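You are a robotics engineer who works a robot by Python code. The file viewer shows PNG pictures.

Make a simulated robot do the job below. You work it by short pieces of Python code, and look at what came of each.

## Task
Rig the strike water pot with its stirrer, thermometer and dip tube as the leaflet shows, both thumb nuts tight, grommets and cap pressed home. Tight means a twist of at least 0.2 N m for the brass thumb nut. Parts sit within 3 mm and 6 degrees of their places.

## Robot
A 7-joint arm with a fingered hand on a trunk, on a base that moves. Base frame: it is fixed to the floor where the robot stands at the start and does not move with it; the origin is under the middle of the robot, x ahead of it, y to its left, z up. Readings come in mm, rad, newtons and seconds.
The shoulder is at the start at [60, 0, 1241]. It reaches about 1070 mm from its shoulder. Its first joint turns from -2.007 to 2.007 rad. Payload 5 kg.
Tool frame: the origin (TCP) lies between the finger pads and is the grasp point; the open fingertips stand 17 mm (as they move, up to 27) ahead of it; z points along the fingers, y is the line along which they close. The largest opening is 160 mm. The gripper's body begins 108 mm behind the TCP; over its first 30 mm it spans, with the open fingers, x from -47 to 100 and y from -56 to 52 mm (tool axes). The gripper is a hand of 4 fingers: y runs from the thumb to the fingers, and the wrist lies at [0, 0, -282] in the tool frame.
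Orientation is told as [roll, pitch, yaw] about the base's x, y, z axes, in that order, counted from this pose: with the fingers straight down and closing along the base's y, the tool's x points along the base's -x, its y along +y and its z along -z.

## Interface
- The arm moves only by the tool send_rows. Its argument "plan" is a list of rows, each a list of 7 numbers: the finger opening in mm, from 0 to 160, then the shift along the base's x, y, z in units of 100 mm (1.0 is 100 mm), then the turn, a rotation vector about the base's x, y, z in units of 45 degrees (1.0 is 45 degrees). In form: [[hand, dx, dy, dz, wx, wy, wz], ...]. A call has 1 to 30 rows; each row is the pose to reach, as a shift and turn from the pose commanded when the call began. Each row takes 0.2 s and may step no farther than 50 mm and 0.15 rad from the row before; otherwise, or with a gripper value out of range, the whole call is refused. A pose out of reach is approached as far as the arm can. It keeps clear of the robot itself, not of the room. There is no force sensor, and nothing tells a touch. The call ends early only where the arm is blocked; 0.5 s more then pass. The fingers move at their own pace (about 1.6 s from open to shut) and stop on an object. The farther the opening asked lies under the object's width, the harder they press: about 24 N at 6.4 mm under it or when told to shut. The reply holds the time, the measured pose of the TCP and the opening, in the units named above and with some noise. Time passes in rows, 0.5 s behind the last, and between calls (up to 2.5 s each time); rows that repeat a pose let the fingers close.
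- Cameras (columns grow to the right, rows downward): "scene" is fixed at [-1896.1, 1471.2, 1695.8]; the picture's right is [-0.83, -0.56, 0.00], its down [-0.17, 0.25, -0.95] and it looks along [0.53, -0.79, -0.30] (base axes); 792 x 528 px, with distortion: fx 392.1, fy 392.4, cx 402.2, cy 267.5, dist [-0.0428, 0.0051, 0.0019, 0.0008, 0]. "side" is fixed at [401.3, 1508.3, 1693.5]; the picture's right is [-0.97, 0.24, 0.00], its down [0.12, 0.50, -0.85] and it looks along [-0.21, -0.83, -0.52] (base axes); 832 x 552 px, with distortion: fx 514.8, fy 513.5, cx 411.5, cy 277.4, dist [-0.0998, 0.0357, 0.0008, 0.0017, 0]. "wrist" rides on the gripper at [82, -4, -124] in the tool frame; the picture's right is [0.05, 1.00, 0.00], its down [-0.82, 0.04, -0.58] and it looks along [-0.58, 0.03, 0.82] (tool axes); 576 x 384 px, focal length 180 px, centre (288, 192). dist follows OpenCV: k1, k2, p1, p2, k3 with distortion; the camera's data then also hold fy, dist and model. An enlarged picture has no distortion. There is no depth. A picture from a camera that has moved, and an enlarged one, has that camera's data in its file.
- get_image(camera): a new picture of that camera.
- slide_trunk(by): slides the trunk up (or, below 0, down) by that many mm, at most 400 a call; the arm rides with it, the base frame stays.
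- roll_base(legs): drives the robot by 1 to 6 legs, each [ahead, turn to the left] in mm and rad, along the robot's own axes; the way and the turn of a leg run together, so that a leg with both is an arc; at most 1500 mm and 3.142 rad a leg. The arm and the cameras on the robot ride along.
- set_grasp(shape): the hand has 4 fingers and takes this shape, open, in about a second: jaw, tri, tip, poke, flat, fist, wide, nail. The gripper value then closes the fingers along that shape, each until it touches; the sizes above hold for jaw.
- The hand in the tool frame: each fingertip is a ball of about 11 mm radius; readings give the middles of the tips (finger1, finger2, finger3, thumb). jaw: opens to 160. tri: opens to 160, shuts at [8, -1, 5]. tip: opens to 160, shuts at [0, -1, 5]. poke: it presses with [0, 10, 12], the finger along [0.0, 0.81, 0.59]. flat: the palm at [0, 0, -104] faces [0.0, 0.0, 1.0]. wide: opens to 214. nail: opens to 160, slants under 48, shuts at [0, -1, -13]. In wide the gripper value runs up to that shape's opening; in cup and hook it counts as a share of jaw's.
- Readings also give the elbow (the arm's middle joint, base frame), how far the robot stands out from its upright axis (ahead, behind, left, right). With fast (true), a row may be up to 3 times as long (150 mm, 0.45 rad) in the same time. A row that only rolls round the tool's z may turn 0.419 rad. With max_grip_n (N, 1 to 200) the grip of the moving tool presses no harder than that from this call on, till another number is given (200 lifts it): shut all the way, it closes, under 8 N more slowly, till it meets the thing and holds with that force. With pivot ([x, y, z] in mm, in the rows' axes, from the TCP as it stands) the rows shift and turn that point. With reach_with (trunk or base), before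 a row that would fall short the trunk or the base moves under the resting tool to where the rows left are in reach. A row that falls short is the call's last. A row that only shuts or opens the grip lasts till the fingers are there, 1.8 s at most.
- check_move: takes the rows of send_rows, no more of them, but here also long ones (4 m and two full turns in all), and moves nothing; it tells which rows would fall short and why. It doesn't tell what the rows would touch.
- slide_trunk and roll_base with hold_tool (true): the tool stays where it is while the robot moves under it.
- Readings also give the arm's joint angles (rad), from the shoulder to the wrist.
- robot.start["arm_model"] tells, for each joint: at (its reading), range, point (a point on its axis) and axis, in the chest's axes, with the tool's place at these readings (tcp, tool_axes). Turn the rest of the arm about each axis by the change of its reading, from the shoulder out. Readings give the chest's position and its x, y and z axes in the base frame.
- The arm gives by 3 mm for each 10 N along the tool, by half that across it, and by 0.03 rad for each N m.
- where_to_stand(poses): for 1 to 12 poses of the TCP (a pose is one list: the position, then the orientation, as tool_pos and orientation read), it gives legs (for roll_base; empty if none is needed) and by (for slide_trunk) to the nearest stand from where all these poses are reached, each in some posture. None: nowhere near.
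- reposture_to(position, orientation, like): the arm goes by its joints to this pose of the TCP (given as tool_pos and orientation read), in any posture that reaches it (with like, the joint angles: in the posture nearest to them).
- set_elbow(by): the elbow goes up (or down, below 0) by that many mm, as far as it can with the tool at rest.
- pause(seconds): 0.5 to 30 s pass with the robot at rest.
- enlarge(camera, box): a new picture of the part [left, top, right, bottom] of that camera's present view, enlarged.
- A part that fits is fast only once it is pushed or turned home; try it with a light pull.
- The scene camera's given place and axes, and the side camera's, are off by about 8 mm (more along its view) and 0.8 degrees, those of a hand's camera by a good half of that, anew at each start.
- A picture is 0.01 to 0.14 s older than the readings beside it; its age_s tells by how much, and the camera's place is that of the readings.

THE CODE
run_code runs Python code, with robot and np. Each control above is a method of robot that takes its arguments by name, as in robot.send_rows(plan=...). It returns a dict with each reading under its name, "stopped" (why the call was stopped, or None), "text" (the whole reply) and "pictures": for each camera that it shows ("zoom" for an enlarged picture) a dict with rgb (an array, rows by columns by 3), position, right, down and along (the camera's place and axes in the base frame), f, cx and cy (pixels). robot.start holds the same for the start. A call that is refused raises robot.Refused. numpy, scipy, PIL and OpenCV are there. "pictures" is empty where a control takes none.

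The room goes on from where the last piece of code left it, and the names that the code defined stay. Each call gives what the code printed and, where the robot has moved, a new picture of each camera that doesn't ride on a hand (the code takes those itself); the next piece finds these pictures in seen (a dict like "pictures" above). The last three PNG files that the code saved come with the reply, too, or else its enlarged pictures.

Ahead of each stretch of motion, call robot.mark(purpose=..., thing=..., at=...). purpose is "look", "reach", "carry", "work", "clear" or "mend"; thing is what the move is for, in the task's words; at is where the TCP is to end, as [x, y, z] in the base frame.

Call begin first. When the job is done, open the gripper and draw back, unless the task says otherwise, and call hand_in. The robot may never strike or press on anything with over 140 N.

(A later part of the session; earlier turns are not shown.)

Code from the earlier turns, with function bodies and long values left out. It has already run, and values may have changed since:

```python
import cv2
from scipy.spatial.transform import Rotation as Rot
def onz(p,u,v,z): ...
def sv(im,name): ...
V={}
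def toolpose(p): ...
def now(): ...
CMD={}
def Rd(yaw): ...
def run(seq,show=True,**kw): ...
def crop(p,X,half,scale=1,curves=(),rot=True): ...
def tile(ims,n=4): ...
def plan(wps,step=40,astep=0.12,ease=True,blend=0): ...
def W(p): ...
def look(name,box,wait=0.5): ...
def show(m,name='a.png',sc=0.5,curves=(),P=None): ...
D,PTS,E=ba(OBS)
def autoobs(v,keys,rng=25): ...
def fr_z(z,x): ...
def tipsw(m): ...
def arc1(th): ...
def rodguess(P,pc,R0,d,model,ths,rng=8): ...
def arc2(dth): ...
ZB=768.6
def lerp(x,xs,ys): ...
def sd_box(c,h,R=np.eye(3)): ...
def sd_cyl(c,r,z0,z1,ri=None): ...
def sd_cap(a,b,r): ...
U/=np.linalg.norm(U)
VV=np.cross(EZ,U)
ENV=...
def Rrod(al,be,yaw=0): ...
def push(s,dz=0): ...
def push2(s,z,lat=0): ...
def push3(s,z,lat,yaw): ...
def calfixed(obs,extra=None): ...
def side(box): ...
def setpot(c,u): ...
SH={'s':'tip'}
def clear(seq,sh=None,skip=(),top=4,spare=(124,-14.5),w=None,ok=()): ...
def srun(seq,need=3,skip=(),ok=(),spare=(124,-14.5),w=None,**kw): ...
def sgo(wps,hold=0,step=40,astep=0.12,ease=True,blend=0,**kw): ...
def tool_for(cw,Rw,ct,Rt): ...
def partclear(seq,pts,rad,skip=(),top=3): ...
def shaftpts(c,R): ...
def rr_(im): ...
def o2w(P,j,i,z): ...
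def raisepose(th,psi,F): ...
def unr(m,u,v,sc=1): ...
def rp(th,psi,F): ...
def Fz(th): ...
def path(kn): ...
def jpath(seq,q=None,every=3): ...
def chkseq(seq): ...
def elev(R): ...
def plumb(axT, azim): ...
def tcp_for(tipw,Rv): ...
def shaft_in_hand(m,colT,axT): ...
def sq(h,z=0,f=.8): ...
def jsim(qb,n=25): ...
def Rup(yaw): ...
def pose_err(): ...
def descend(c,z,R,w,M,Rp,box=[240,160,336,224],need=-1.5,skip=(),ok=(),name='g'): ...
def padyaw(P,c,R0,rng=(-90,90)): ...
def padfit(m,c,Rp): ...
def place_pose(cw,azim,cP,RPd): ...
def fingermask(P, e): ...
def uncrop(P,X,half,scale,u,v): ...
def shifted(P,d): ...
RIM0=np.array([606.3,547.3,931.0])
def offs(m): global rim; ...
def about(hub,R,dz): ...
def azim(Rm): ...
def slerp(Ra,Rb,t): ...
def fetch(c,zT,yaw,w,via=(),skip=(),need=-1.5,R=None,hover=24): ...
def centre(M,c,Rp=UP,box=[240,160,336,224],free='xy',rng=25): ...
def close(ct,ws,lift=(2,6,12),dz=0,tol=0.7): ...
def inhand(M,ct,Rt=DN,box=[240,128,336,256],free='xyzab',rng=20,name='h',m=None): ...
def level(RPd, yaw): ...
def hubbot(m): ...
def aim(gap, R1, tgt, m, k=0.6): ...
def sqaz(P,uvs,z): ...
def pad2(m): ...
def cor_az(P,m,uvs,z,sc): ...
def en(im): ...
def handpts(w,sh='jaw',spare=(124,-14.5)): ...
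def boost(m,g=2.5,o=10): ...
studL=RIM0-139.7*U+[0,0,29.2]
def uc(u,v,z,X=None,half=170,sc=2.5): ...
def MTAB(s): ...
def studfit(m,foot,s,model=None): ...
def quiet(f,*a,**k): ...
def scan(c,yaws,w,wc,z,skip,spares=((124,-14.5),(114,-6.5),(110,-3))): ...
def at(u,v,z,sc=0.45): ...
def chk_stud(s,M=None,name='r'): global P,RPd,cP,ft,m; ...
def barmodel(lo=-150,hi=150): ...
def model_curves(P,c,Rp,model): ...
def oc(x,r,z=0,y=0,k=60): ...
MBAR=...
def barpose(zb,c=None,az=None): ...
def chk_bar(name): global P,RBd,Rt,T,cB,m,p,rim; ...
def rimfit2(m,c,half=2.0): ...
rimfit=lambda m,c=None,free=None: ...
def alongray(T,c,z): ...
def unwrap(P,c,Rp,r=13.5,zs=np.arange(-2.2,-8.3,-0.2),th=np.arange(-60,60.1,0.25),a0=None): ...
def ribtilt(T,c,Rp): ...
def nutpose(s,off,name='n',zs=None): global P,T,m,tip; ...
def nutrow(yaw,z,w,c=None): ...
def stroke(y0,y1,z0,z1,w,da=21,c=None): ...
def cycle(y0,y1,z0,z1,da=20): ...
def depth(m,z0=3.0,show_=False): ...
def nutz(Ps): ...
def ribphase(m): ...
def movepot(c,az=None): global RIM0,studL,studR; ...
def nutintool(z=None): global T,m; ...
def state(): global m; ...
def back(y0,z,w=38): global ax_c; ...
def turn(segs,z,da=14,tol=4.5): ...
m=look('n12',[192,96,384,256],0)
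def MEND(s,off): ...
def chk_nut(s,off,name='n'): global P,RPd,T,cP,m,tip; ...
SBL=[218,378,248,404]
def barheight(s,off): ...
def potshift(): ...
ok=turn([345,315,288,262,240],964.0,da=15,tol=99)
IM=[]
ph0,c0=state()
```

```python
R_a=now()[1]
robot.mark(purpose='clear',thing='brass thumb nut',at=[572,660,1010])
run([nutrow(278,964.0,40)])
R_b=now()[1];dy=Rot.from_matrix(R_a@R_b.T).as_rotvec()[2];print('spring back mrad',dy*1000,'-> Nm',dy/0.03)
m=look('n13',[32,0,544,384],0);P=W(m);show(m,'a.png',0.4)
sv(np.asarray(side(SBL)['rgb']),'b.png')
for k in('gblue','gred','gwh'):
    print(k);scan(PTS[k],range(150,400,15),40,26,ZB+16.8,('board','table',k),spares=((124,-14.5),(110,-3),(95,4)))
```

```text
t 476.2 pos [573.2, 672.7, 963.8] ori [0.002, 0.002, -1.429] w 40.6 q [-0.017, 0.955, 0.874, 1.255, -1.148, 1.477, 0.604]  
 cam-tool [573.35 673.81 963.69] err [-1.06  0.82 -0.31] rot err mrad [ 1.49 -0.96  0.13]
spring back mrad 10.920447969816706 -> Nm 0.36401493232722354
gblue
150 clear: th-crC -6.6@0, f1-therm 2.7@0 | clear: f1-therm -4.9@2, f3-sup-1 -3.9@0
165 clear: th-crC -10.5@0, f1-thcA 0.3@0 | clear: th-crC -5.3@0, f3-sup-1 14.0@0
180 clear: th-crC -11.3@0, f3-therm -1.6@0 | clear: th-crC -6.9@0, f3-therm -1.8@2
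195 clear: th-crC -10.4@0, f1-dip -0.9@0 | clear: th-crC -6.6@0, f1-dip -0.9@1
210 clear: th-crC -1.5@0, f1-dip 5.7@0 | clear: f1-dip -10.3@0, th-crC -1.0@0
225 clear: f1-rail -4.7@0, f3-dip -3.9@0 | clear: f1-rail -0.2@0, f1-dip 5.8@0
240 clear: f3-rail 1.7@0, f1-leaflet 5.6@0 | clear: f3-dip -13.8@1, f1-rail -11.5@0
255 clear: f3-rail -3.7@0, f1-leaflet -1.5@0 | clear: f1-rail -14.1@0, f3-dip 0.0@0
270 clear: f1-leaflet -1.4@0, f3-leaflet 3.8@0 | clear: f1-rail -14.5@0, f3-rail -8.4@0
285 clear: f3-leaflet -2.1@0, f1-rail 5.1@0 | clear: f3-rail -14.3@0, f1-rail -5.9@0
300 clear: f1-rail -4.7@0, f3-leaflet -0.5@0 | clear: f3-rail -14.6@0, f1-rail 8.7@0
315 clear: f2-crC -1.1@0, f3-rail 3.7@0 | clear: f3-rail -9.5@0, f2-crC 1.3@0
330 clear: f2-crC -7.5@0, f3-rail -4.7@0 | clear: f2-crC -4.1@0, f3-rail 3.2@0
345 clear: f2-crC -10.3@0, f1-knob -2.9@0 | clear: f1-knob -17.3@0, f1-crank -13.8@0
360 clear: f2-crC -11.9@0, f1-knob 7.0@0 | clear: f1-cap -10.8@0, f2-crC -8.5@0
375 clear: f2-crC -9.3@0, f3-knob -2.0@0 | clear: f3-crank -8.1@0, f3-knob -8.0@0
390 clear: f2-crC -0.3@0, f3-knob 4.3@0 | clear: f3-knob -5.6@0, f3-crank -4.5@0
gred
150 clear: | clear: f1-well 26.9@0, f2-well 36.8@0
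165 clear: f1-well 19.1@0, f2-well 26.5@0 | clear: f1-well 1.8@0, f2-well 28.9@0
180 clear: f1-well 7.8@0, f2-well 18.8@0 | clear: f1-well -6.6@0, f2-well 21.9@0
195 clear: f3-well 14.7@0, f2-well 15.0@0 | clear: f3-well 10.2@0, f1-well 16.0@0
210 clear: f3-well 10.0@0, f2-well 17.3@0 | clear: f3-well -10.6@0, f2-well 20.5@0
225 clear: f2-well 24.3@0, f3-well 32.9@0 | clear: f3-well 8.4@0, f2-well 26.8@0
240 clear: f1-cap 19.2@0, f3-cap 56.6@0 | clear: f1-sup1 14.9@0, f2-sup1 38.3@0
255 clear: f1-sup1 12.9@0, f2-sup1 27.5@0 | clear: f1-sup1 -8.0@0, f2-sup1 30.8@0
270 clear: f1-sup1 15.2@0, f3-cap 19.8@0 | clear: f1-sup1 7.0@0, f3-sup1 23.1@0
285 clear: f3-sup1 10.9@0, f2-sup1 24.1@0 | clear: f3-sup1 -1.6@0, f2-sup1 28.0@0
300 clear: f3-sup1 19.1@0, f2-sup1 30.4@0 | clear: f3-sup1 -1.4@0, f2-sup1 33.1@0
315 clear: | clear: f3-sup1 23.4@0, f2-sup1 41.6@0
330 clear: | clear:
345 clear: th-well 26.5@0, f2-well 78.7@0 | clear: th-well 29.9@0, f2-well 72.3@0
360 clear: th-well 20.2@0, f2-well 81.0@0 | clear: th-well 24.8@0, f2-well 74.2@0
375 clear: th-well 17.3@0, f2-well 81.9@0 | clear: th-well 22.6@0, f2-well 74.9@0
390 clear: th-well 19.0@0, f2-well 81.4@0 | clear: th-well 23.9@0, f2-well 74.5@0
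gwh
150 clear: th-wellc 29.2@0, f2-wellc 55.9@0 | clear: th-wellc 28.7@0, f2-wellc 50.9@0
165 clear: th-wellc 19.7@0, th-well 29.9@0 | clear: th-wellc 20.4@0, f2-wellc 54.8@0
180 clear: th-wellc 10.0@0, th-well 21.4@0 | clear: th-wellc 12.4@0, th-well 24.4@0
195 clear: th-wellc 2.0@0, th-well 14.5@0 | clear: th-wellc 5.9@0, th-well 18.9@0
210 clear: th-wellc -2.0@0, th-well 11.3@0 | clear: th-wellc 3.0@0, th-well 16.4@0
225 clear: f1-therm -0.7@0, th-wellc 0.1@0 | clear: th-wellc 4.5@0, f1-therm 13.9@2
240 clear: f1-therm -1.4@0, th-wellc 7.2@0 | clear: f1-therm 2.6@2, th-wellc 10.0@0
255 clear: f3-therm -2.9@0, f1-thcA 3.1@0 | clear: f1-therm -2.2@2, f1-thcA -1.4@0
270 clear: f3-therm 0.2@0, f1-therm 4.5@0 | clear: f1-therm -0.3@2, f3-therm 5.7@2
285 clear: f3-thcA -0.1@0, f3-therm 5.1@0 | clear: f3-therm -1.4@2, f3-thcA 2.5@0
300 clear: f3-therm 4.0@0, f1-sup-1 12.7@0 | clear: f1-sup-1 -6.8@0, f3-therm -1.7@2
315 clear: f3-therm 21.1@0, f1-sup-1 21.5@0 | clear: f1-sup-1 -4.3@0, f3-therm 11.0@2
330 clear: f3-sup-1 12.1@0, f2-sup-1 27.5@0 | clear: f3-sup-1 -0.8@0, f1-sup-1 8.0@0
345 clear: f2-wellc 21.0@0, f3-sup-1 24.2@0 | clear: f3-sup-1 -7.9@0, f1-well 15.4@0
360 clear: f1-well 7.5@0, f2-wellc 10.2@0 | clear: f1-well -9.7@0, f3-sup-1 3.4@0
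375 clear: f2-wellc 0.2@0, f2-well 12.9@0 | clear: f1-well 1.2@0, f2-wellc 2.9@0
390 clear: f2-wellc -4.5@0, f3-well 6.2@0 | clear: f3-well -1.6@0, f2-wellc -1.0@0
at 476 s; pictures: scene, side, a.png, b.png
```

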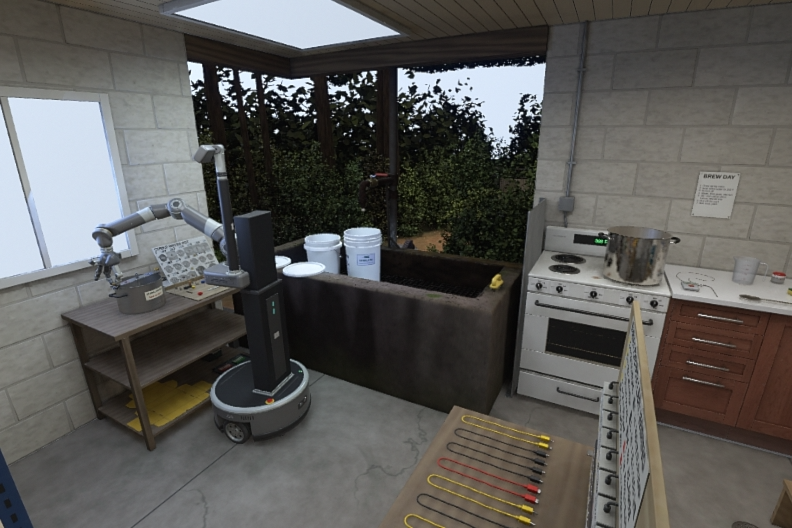

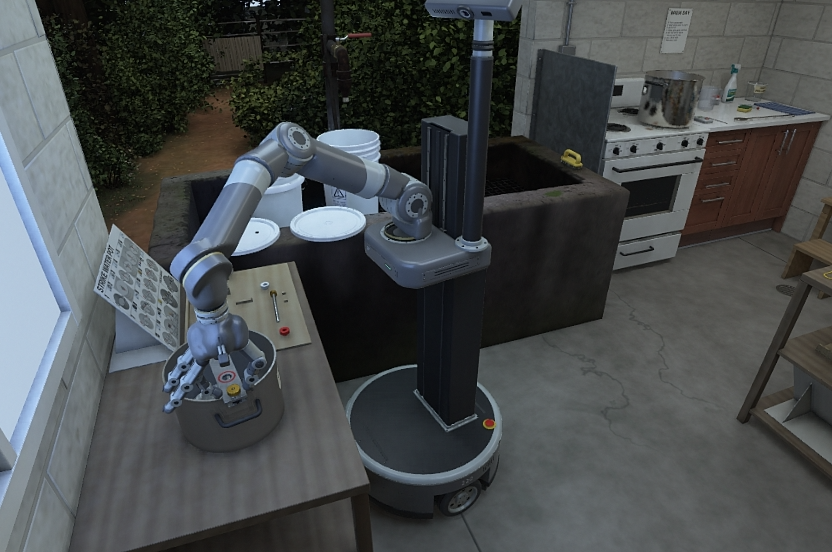

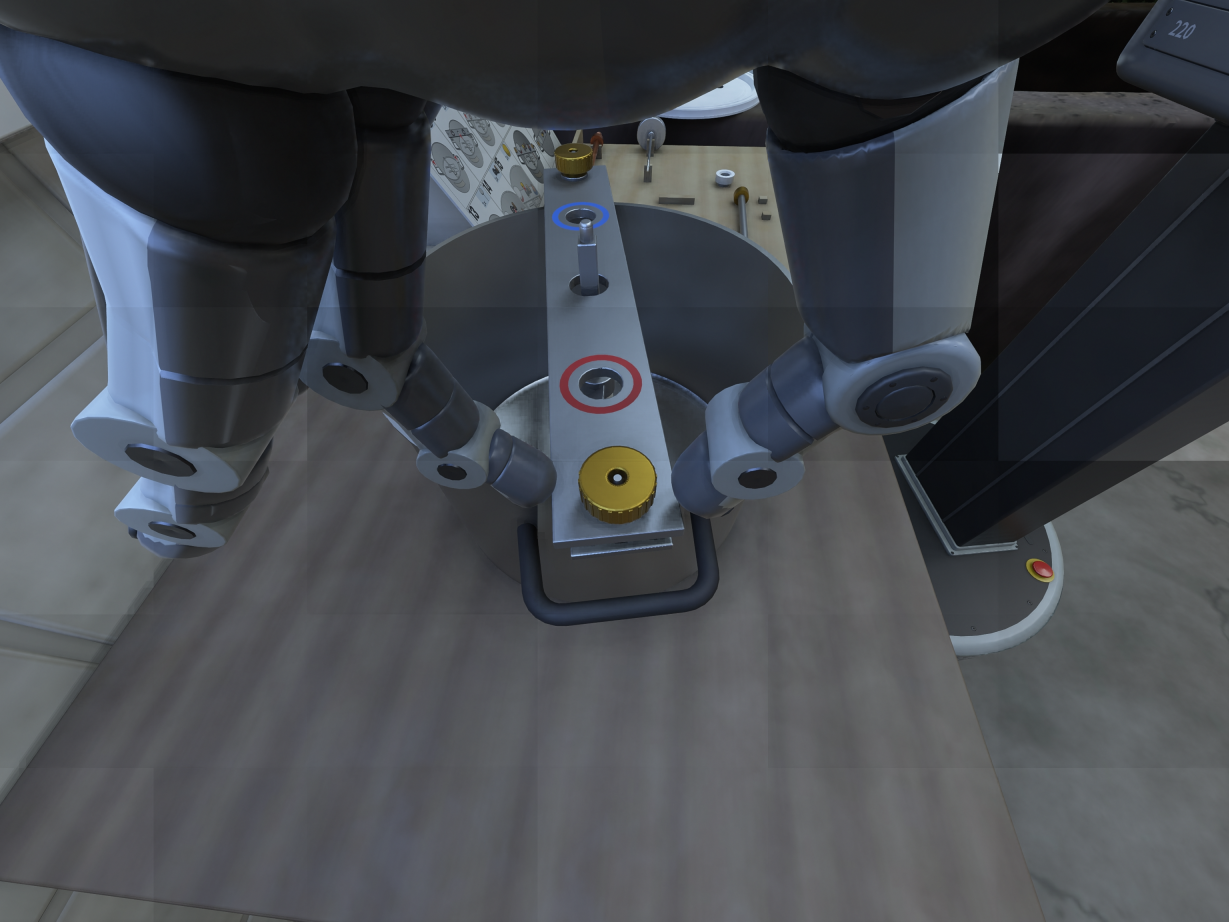

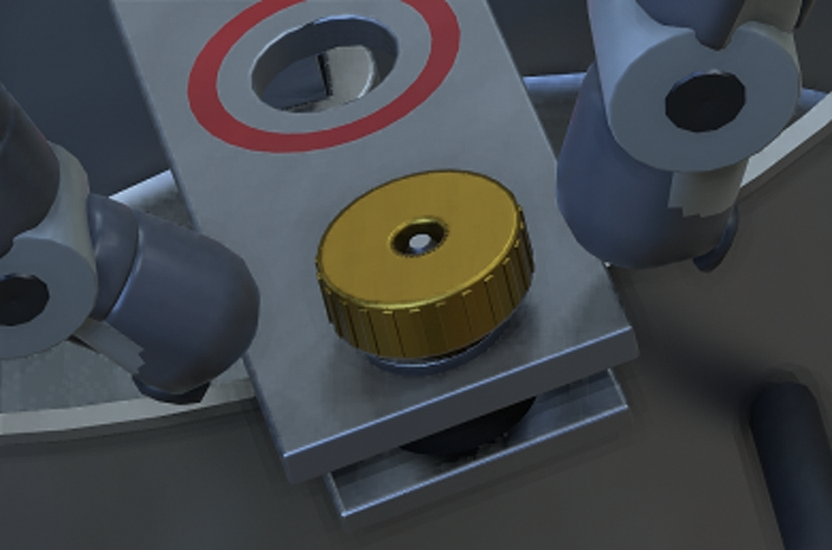

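```python
ENV['nutSL']=sd_cyl(studL,13.7,945,961)
Pq=W(V['w1']);mq=V['w1']
for nm,uv,z in(('crC near top',(886,218),789.5),('crC near base',(868,289),768.6),('crC far base',(793,225),768.6)): print(nm,onz(Pq,*unr(mq,*uv,0.8),z))
f=ENV['crC'];print([ (n,np.round(cc.cell_contents,1).tolist()) for n,cc in zip(f.__code__.co_freevars,f.__closure__)])
def scan2(c,yaws,w,wc,z,skip,spares=((124,-14.5),(112,-4),(104,0))):
    for yaw in yaws:
        o=[quiet(clear,[(np.r_[c[:2],z+h],Rd(yaw),w if i==0 else wc) for h in (0,5,10,15,25)],skip=skip,top=2,spare=sp) for i,sp in enumerate(spares)]
        if min(q[0] for q in o[:2])>-1.5: print(yaw,' | '.join(q[1][7:] for q in o))
scan2(PTS['gblue'],range(90,450,4),37,26,ZB+16.8,('board','table','gblue'))
ims=[crop(W(V['r9']),PTS['gblue']-[0,0,6],150,2),crop(W(V['n11']),PTS['gred']-[0,0,6],150,2),crop(W(V['n7wide']),PTS['gwh']-[0,0,6],200,1.5)]
sv(tile(ims,3),'a.png')
sv(tile([cv2.resize(np.asarray(side([u-11,v-9,u+11,v+9])['rgb']),(600,398)) for u,v in((219,315),(285,331),(265,285))],3),'b.png')
```

```text
crC near top [665.33 152.34 789.5 ]
crC near base [664.22 152.24 768.6 ]
crC far base [692.6  155.83 768.6 ]
[('R', [[1.0, -0.1, 0.0], [0.1, 1.0, 0.0], [0.0, 0.0, 1.0]]), ('c', [681.0, 151.0, 778.6]), ('h', [17.0, 2.7, 10.0])]
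90 th-crC 26.4@0, f1-sup-1 29.3@0 | f1-sup-1 18.7@0, th-crC 25.8@0 | f1-sup-1 15.6@0, th-crC 25.8@0
94 f1-sup-1 23.0@0, th-crC 24.2@0 | f1-sup-1 11.5@0, th-crC 23.8@0 | f1-sup-1 8.6@0, th-crC 23.8@0
98 f1-sup-1 17.8@0, th-crC 21.9@0 | f1-sup-1 4.9@0, th-crC 21.7@0 | f1-sup-1 2.1@0, th-crC 21.7@0
102 f1-sup-1 14.4@0, th-crC 19.5@0 | f1-sup-1 0.5@0, th-crC 19.6@0 | f1-sup-1 -3.0@0, th-crC 19.6@0
106 f1-sup-1 12.8@0, th-crC 17.0@0 | f1-sup-1 -0.0@0, th-crC 17.4@0 | f1-sup-1 -4.0@0, th-crC 17.4@0
110 f1-sup-1 12.3@0, th-crC 14.6@0 | f1-sup-1 0.6@0, th-crC 15.2@0 | f1-sup-1 -3.8@0, th-crC 15.2@0
114 th-crC 12.1@0, f1-sup-1 14.8@0 | f1-sup-1 4.2@0, th-crC 13.1@0 | f1-sup-1 -0.4@0, th-crC 13.1@0
118 th-crC 9.8@0, th-crA 16.8@0 | f1-sup-1 9.3@0, th-crC 11.0@0 | f1-sup-1 4.7@0, th-crC 11.0@0
122 th-crC 7.4@0, th-crA 15.4@0 | th-crC 9.0@0, f1-sup-1 14.8@0 | th-crC 9.0@0, f1-sup-1 10.0@0
126 th-crC 5.0@0, th-crA 14.4@0 | th-crC 7.1@0, f3-sup-1 8.0@0 | th-crC 7.1@0, f3-sup-1 8.9@0
130 th-crC 2.9@0, th-crA 13.9@0 | f3-sup-1 2.3@0, th-crC 5.3@0 | f3-sup-1 2.3@0, th-crC 5.3@0
134 th-crC 0.9@0, f3-sup-1 12.5@0 | f3-sup-1 0.0@0, th-crC 3.6@0 | f3-sup-1 -2.8@0, th-crC 3.6@0
138 th-crC -0.8@0, f3-sup-1 12.6@0 | f3-sup-1 -0.0@0, th-crC 1.9@0 | f3-sup-1 -4.0@0, th-crC 1.9@0
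214 f1-rail 0.0@0, th-crC 0.8@0 | th-crC 1.0@0, f1-dip 3.1@0 | f1-dip -1.1@0, th-crC 1.0@0
394 f2-crC 2.1@0, f3-knob 9.5@0 | f3-cap -0.6@0, f2-crC 2.0@0 | f3-cap -6.8@0, f3-knob 1.8@0
402 f2-crC 6.5@0, f3-cap 14.5@0 | f3-cap -1.4@0, f2-crC 6.5@0 | f3-cap -7.6@0, f2-crC 6.5@0
406 f2-crC 8.6@0, f3-cap 17.0@0 | f3-cap 1.6@0, f2-crC 8.6@0 | f3-cap -6.3@0, f2-crC 8.6@0
410 f2-crC 10.6@0, th-dip 19.4@0 | f3-cap 6.5@0, f2-crC 10.7@0 | f3-cap -0.7@0, f2-crC 10.7@0
414 f2-crC 12.7@0, th-dip 18.8@0 | f3-cap 12.4@0, f2-crC 12.5@0 | f3-cap 5.8@0, f2-crC 12.5@0
418 f2-crC 14.7@0, th-dip 18.6@0 | f2-crC 14.4@0, f3-cap 18.6@0 | f3-cap 12.7@0, f2-crC 14.4@0
422 f2-crC 16.6@0, th-dip 18.9@0 | f2-crC 16.0@0, th-dip 20.9@0 | f2-crC 16.0@0, f3-cap 19.4@0
426 f2-crC 18.6@0, th-dip 19.7@0 | f2-crC 17.6@0, th-dip 21.7@0 | f2-crC 17.6@0, th-dip 21.7@0
430 f2-crC 20.5@0, th-dip 20.9@0 | f2-crC 19.3@0, th-dip 22.9@0 | f2-crC 19.3@0, th-dip 22.9@0
434 f2-crC 22.4@0, th-dip 22.5@0 | f2-crC 20.9@0, th-dip 24.3@0 | f2-crC 20.9@0, th-dip 24.3@0
438 f2-crC 24.3@0, th-dip 24.4@0 | f2-crC 22.5@0, th-dip 26.1@0 | f2-crC 22.5@0, th-dip 26.1@0
442 f2-crC 26.1@0, th-dip 26.6@0 | f2-crC 24.0@0, th-dip 28.2@0 | f2-crC 24.0@0, th-dip 28.2@0
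446 f2-crC 27.9@0, th-crC 28.5@0 | f2-crC 25.6@0, f1-sup-1 26.3@0 | f1-sup-1 22.9@0, f2-crC 25.6@0
at 476 s; pictures: a.png, b.png
```

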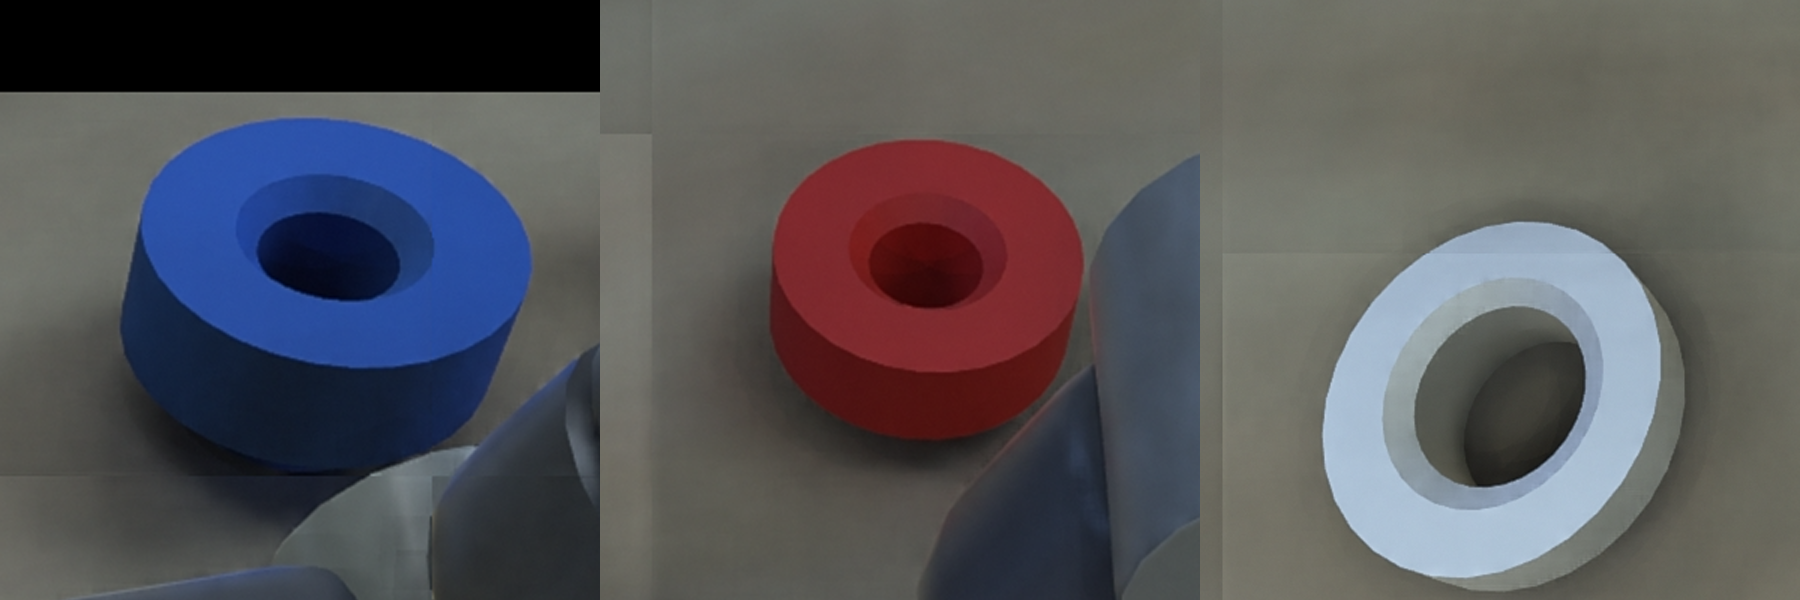

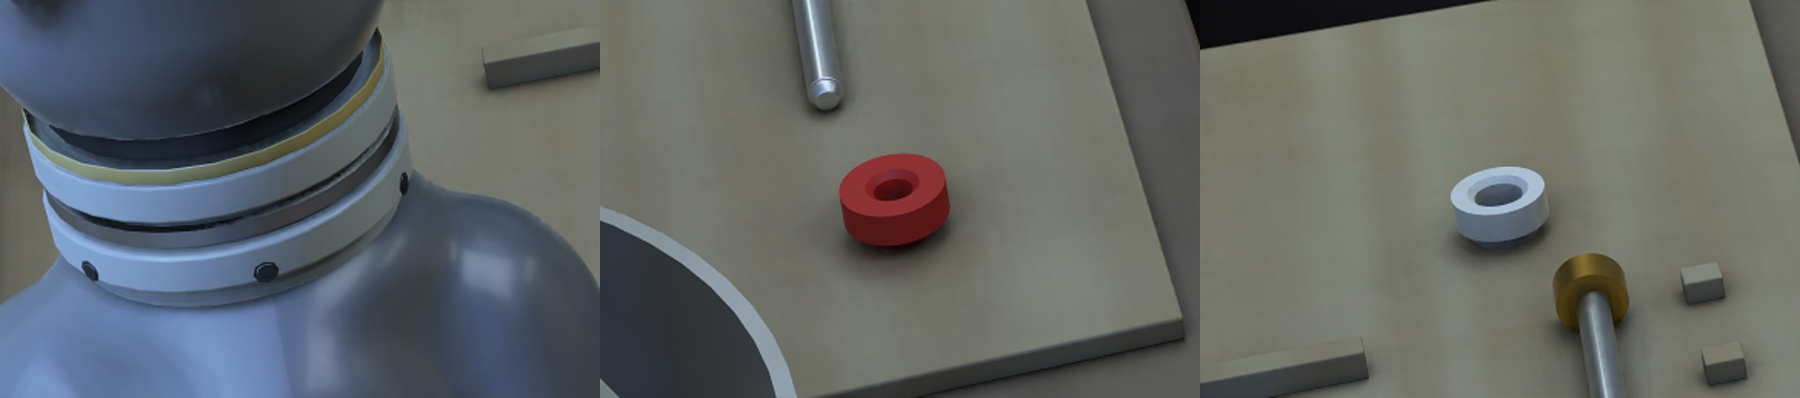

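```python
print(MBAR[0][0],len(MBAR)); print(CMD,SH)
sv(np.asarray(robot.get_image(camera='side')['pictures']['side']['rgb']),'a.png')
```

```text
P 10
{'p': array([574.41, 673.  , 964.  ]), 'R': array([[-0.14,  0.99,  0.  ],
       [ 0.99,  0.14,  0.  ],
       [ 0.  ,  0.  , -1.  ]]), 'w': 40, 'yaw': 278} {'s': 'tip'}
at 476 s; pictures: a.png
```

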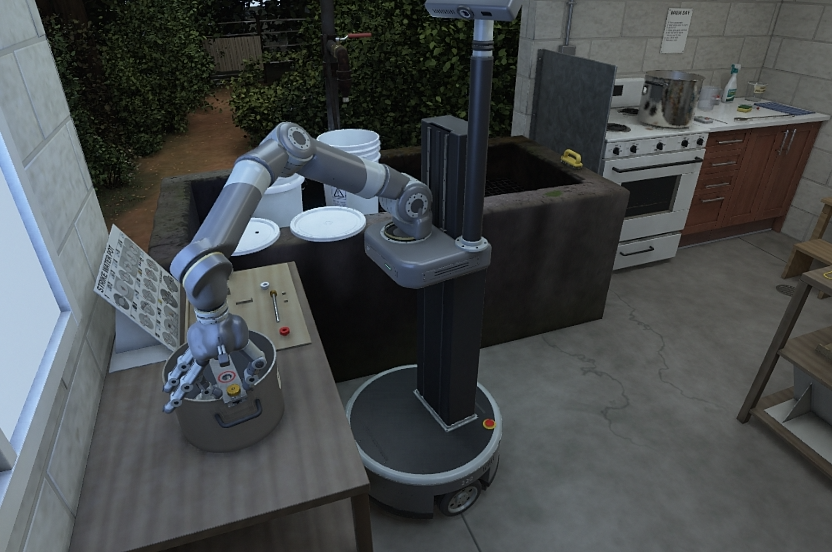

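```python
ims=[]
for k in ['m0','m1','m2','m3','m4','m5','m6','m7']:
    im=np.rot90(np.asarray(V[k]['rgb']),2);print(k,im.shape)
    s=400/max(im.shape[:2]);t=cv2.resize(np.ascontiguousarray(im),None,fx=s,fy=s,interpolation=cv2.INTER_AREA);o=np.zeros((400,400,3),np.uint8);o[:t.shape[0],:t.shape[1]]=t;ims.append(o)
sv(tile(ims,4),'a.png')
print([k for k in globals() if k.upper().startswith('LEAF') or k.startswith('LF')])
```

```text
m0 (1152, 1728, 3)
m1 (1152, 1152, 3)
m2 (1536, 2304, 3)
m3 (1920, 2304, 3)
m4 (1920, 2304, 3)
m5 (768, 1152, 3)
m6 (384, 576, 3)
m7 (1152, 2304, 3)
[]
at 476 s; pictures: a.png
```

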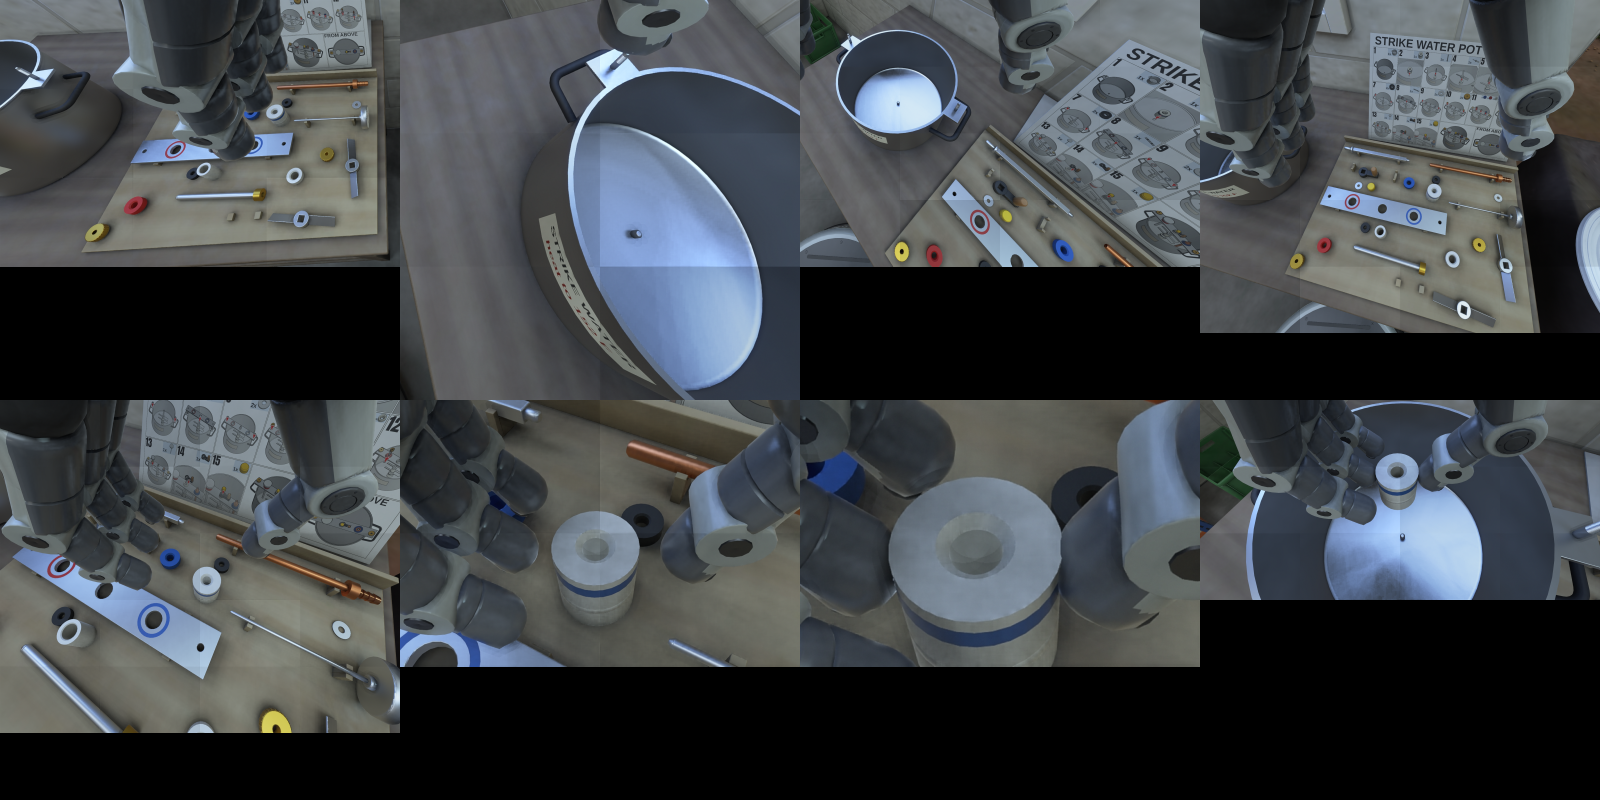

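```python
im=np.ascontiguousarray(np.rot90(np.asarray(V['m3']['rgb']),2))
c=im[180:940,950:1900];sv(cv2.resize(c,None,fx=1.7,fy=1.7,interpolation=cv2.INTER_CUBIC),'a.png')
im=np.ascontiguousarray(np.rot90(np.asarray(V['m4']['rgb']),2))
c=im[0:960,800:2304];sv(c,'b.png')
im=np.ascontiguousarray(np.rot90(np.asarray(V['m2']['rgb']),2))
c=im[200:1536,1200:2304];sv(c,'c.png')
```

```text
at 476 s; pictures: a.png, b.png, c.png
```

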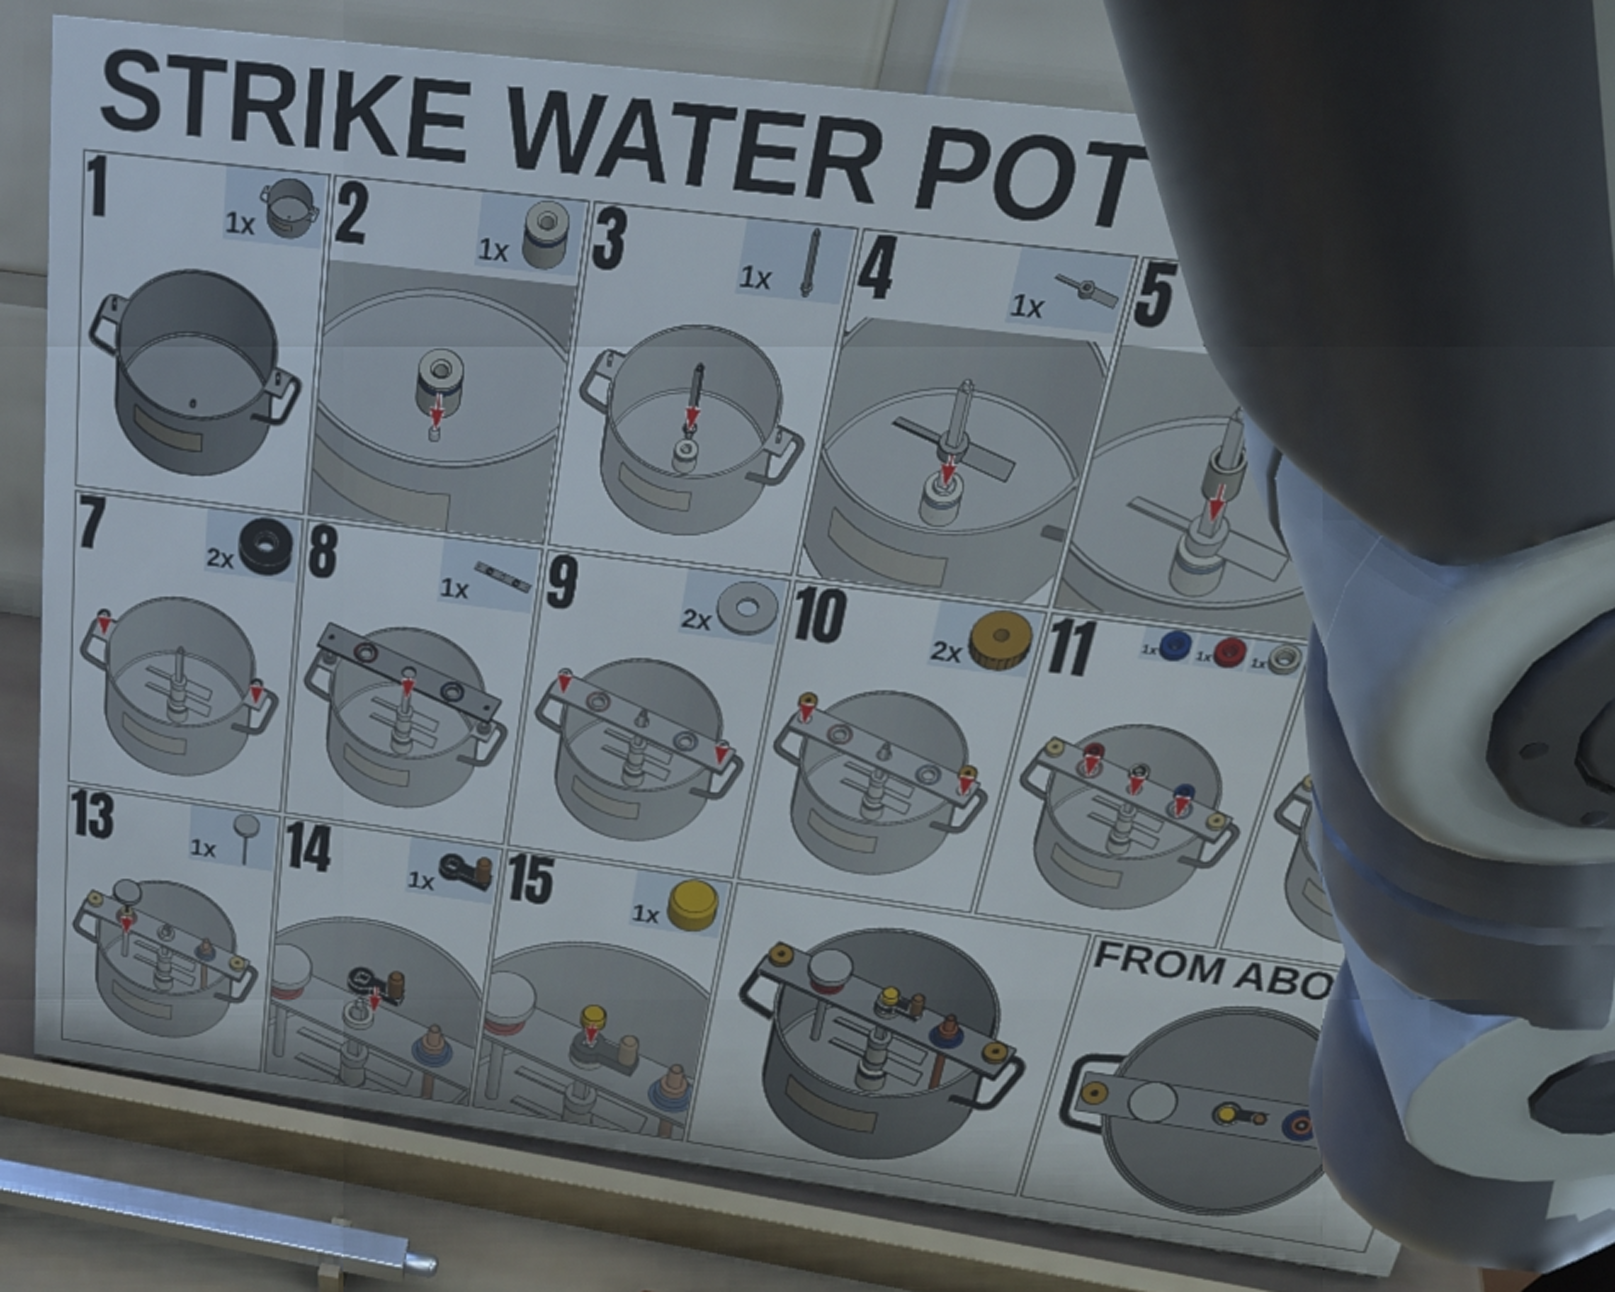

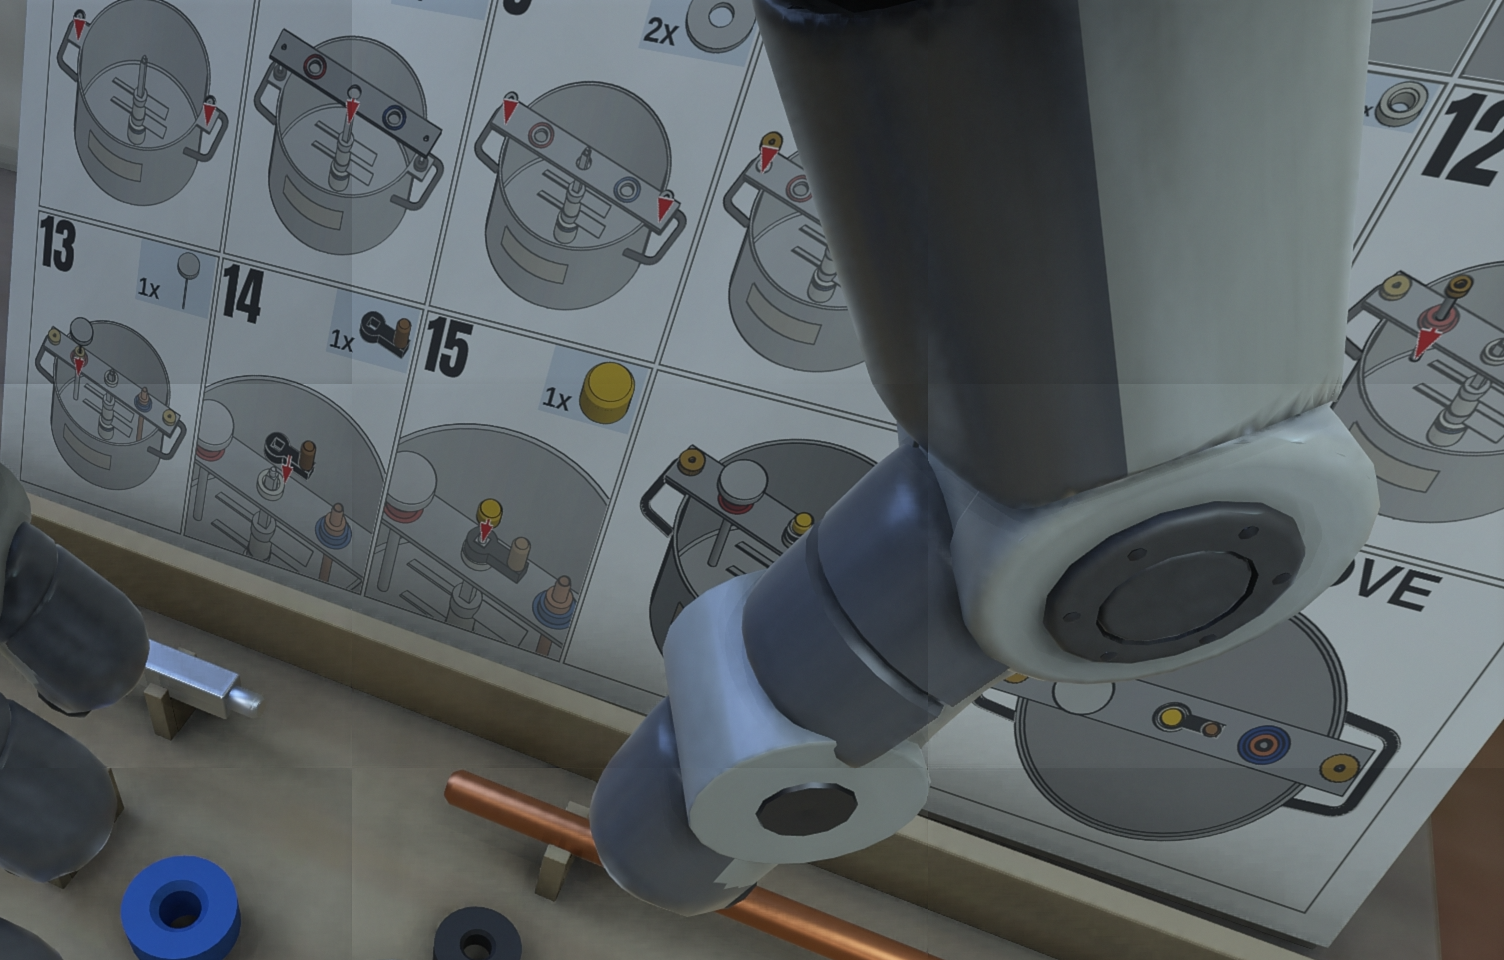

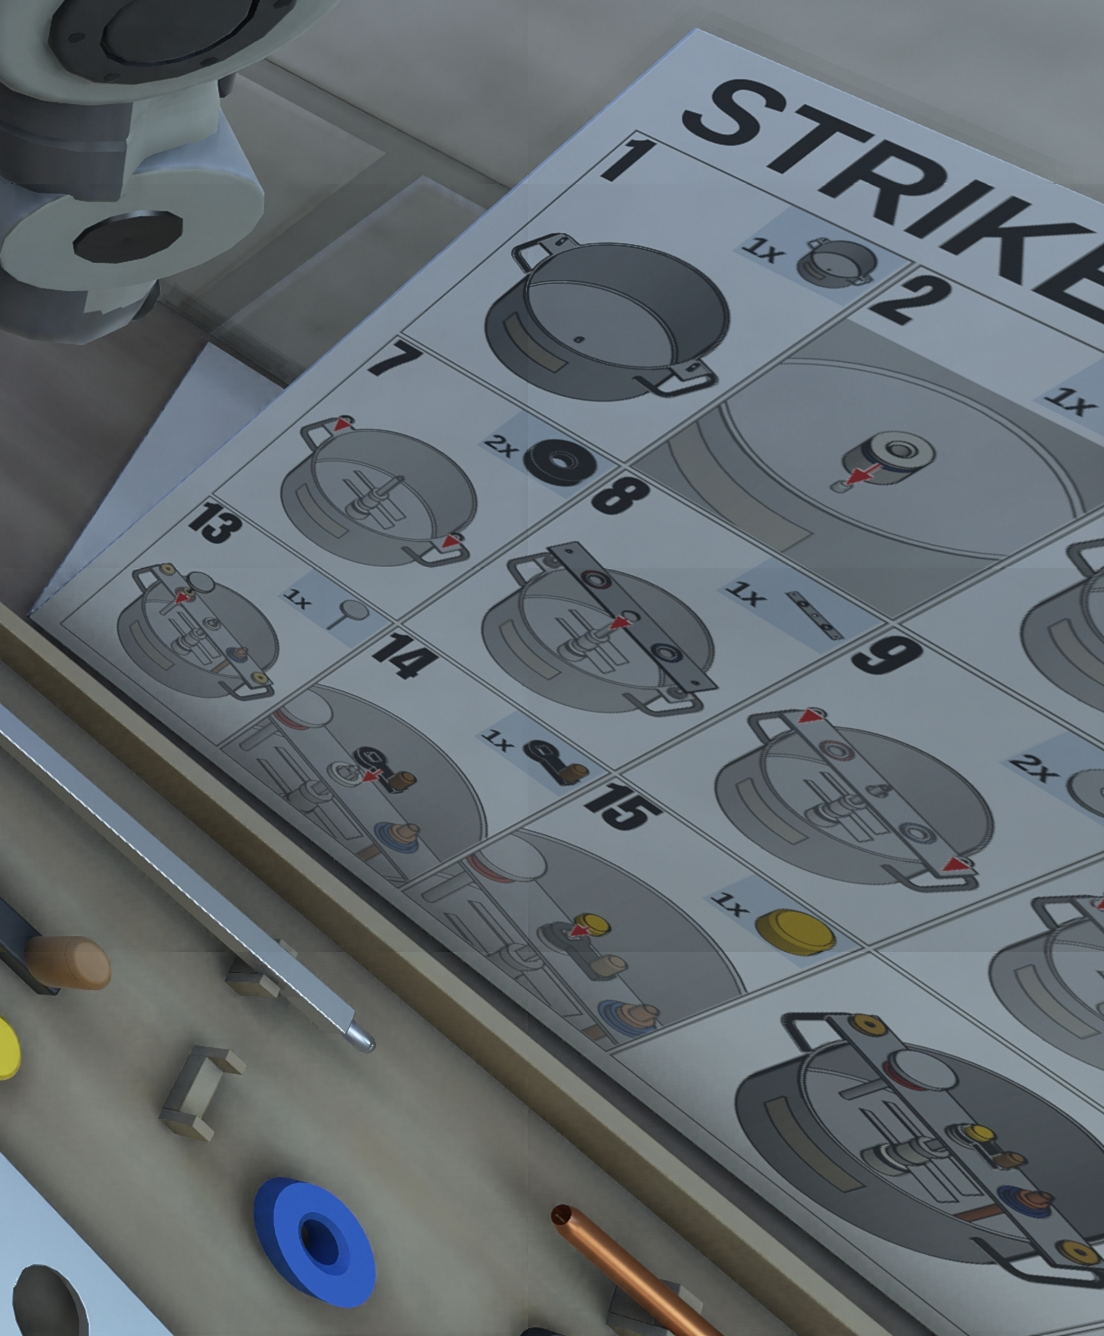

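```python
HBL=RIM0+77.7*U+[0,0,14.2];HRD=RIM0-77.7*U+[0,0,14.2];HWH=RIM0+[0,0,14.2];print(HBL,HRD,HWH,U,VV)
for nm,c in(('blue',HBL),('red',HRD)):
    print(nm);scan2(c,range(0,360,15),36,27,963.5,skip=(),spares=((124,-14.5),(105,-2),(95,4)))
g=PTS['gblue']
seq=plan([(CMD['p']+[0,0,50],Rd(281),42),([640,380,1014],Rd(350),42),([672,170,900],Rd(410),42),([g[0],g[1],850],Rd(420),42),([g[0],g[1],812],Rd(420),42)],step=[25,46,46,35,22],astep=0.14,blend=25)
print(len(seq));clear(seq);chkseq(seq);jpath(seq);sv(np.zeros((8,8,3),np.uint8),'a.png')
```

```text
[635.66 465.72 945.2 ] [590.74 614.48 945.2 ] [613.2 540.1 945.2] [ 0.29 -0.96  0.  ] [ 0.96  0.29 -0.  ]
blue
0 f2-bar 1.5@0, th-bar 2.5@0 | f2-bar 1.5@0, th-bar 2.5@0 | f1-shaft -1.3@0, f2-bar 1.5@0
15 f2-bar 1.5@0, th-bar 2.5@0 | f2-bar 1.5@0, th-bar 2.5@0 | f2-bar 1.5@0, th-bar 2.5@0
30 f2-bar 1.5@0, th-bar 2.5@0 | f2-bar 1.5@0, th-bar 2.5@0 | f3-shaft 0.3@0, f2-bar 1.5@0
45 f2-bar 1.5@0, th-bar 2.5@0 | f2-bar 1.5@0, th-bar 2.5@0 | f2-bar 1.5@0, th-bar 2.5@0
60 f2-bar 1.5@0, th-bar 2.5@0 | f2-bar 1.5@0, th-bar 2.5@0 | f2-bar 1.5@0, th-bar 2.5@0
75 f2-bar 1.5@0, th-bar 2.7@0 | f2-bar 1.5@0, th-bar 2.5@0 | f2-bar 1.5@0, th-bar 2.5@0
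90 f2-bar 2.1@0, th-bar 3.6@0 | f2-bar 1.5@0, th-bar 2.6@0 | f2-bar 1.5@0, th-bar 2.6@0
105 f2-bar 2.5@0, th-bar 4.1@0 | f2-bar 1.5@0, th-bar 2.7@0 | f2-bar 1.5@0, th-bar 2.7@0
120 f2-bar 2.2@0, th-bar 3.8@0 | f2-bar 1.5@0, th-bar 2.6@0 | f2-bar 1.5@0, th-bar 2.6@0
135 f2-bar 1.6@0, th-bar 2.9@0 | f2-bar 1.5@0, th-bar 2.5@0 | f2-bar 1.5@0, th-bar 2.5@0
150 f2-bar 1.5@0, th-bar 2.5@0 | f2-bar 1.5@0, th-bar 2.5@0 | f2-bar 1.5@0, th-bar 2.5@0
165 f2-bar 1.5@0, th-bar 2.5@0 | f2-bar 1.5@0, th-bar 2.5@0 | f2-bar 1.5@0, th-bar 2.5@0
180 f2-bar 1.5@0, th-bar 2.5@0 | f2-bar 1.5@0, th-bar 2.5@0 | f2-bar 1.5@0, th-bar 2.5@0
195 f2-nutSR 1.4@0, f2-bar 1.5@0 | f2-bar 1.5@0, th-bar 2.5@0 | f2-bar 1.5@0, th-bar 2.5@0
210 f2-bar 1.5@0, th-bar 2.5@0 | f2-bar 1.5@0, th-bar 2.5@0 | f2-bar 1.5@0, th-bar 2.5@0
225 f2-bar 1.5@0, th-bar 2.5@0 | f2-bar 1.5@0, th-bar 2.5@0 | f2-bar 1.5@0, th-bar 2.5@0
240 f2-bar 1.5@0, th-bar 2.5@0 | f2-bar 1.5@0, th-bar 2.5@0 | f2-bar 1.5@0, th-bar 2.5@0
255 f2-bar 1.5@0, th-bar 2.7@0 | f2-bar 1.5@0, th-bar 2.5@0 | f2-bar 1.5@0, th-bar 2.5@0
270 f2-bar 2.1@0, th-bar 3.6@0 | f2-bar 1.5@0, th-bar 2.6@0 | f2-bar 1.5@0, th-bar 2.6@0
285 f2-bar 2.5@0, th-bar 4.1@0 | f2-bar 1.5@0, th-bar 2.7@0 | f2-bar 1.5@0, th-bar 2.7@0
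300 f2-bar 2.2@0, th-bar 3.8@0 | f2-bar 1.5@0, th-bar 2.6@0 | f2-bar 1.5@0, th-bar 2.6@0
315 f2-bar 1.6@0, th-bar 2.9@0 | f2-bar 1.5@0, th-bar 2.5@0 | f2-bar 1.5@0, th-bar 2.5@0
330 f2-bar 1.5@0, th-bar 2.5@0 | f2-bar 1.5@0, th-bar 2.5@0 | f2-bar 1.5@0, th-bar 2.5@0
345 f2-bar 1.5@0, th-bar 2.5@0 | f2-bar 1.5@0, th-bar 2.5@0 | f2-bar 1.5@0, th-bar 2.5@0
red
0 f2-bar 1.5@0, th-bar 2.5@0 | f2-bar 1.5@0, th-bar 2.5@0 | f2-bar 1.5@0, th-bar 2.5@0
15 f2-nutSL 1.4@0, f2-bar 1.5@0 | f2-bar 1.5@0, th-bar 2.5@0 | f2-bar 1.5@0, th-bar 2.5@0
30 f2-bar 1.5@0, th-bar 2.5@0 | f2-bar 1.5@0, th-bar 2.5@0 | f2-bar 1.5@0, th-bar 2.5@0
45 f2-bar 1.5@0, th-bar 2.5@0 | f2-bar 1.5@0, th-bar 2.5@0 | f2-bar 1.5@0, th-bar 2.5@0
60 f2-bar 1.5@0, th-bar 2.5@0 | f2-bar 1.5@0, th-bar 2.5@0 | f2-bar 1.5@0, th-bar 2.5@0
75 f2-bar 1.5@0, th-bar 2.7@0 | f2-bar 1.5@0, th-bar 2.5@0 | f2-bar 1.5@0, th-bar 2.5@0
90 f2-bar 2.1@0, th-bar 3.6@0 | f2-bar 1.5@0, th-bar 2.6@0 | f2-bar 1.5@0, th-bar 2.6@0
105 f2-bar 2.5@0, th-bar 4.1@0 | f2-bar 1.5@0, th-bar 2.7@0 | f2-bar 1.5@0, th-bar 2.7@0
120 f2-bar 2.2@0, th-bar 3.8@0 | f2-bar 1.5@0, th-bar 2.6@0 | f2-bar 1.5@0, th-bar 2.6@0
135 f2-bar 1.6@0, th-bar 2.9@0 | f2-bar 1.5@0, th-bar 2.5@0 | f2-bar 1.5@0, th-bar 2.5@0
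150 f2-bar 1.5@0, th-bar 2.5@0 | f2-bar 1.5@0, th-bar 2.5@0 | f2-bar 1.5@0, th-bar 2.5@0
165 f2-bar 1.5@0, th-bar 2.5@0 | f2-bar 1.5@0, th-bar 2.5@0 | f2-bar 1.5@0, th-bar 2.5@0
180 f2-bar 1.5@0, th-bar 2.5@0 | f2-bar 1.5@0, th-bar 2.5@0 | f1-shaft -1.3@0, f2-bar 1.5@0
195 f2-bar 1.5@0, th-bar 2.5@0 | f2-bar 1.5@0, th-bar 2.5@0 | f2-bar 1.5@0, th-bar 2.5@0
210 f2-bar 1.5@0, th-bar 2.5@0 | f2-bar 1.5@0, th-bar 2.5@0 | f3-shaft 0.3@0, f2-bar 1.5@0
225 f2-bar 1.5@0, th-bar 2.5@0 | f2-bar 1.5@0, th-bar 2.5@0 | f2-bar 1.5@0, th-bar 2.5@0
240 f2-bar 1.5@0, th-bar 2.5@0 | f2-bar 1.5@0, th-bar 2.5@0 | f2-bar 1.5@0, th-bar 2.5@0
255 f2-bar 1.5@0, th-bar 2.7@0 | f2-bar 1.5@0, th-bar 2.5@0 | f2-bar 1.5@0, th-bar 2.5@0
270 f2-bar 2.1@0, th-bar 3.6@0 | f2-bar 1.5@0, th-bar 2.6@0 | f2-bar 1.5@0, th-bar 2.6@0
285 f2-bar 2.5@0, th-bar 4.1@0 | f2-bar 1.5@0, th-bar 2.7@0 | f2-bar 1.5@0, th-bar 2.7@0
300 f2-bar 2.2@0, th-bar 3.8@0 | f2-bar 1.5@0, th-bar 2.6@0 | f2-bar 1.5@0, th-bar 2.6@0
315 f2-bar 1.6@0, th-bar 2.9@0 | f2-bar 1.5@0, th-bar 2.5@0 | f2-bar 1.5@0, th-bar 2.5@0
330 f2-bar 1.5@0, th-bar 2.5@0 | f2-bar 1.5@0, th-bar 2.5@0 | f2-bar 1.5@0, th-bar 2.5@0
345 f2-bar 1.5@0, th-bar 2.5@0 | f2-bar 1.5@0, th-bar 2.5@0 | f2-bar 1.5@0, th-bar 2.5@0
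24
  clear: f3-nutSR 4.2@14, f3-studR 5.8@14, f3-bar 6.2@15, th-nutSL 9.0@0
every row is in reach
fingertips at the last pose, as now bent (base frame): [[553.0, 145.0, 823.0], [646.0, 126.0, 806.0], [580.0, 199.0, 826.0], [700.0, 95.0, 808.0]]
[[ 0.01  0.89  0.9   1.23 -1.14  1.57  0.44]
 [ 0.27  0.82  0.99  1.44 -1.13  1.49 -0.02]
 [ 0.52  0.78  1.06  1.57 -1.13  1.45 -0.53]
 [ 0.75  0.79  1.12  1.64 -1.16  1.43 -1.06]
 [ 0.9   0.86  1.12  1.69 -1.23  1.36 -1.52]
 [ 1.02  0.95  1.09  1.69 -1.3   1.31 -2.02]
 [ 1.11  1.05  1.03  1.66 -1.37  1.25 -2.4 ]
 [ 1.1   1.13  0.98  1.65 -1.41  1.18 -2.4 ]]
at 476 s; pictures: scene, side, a.png
```

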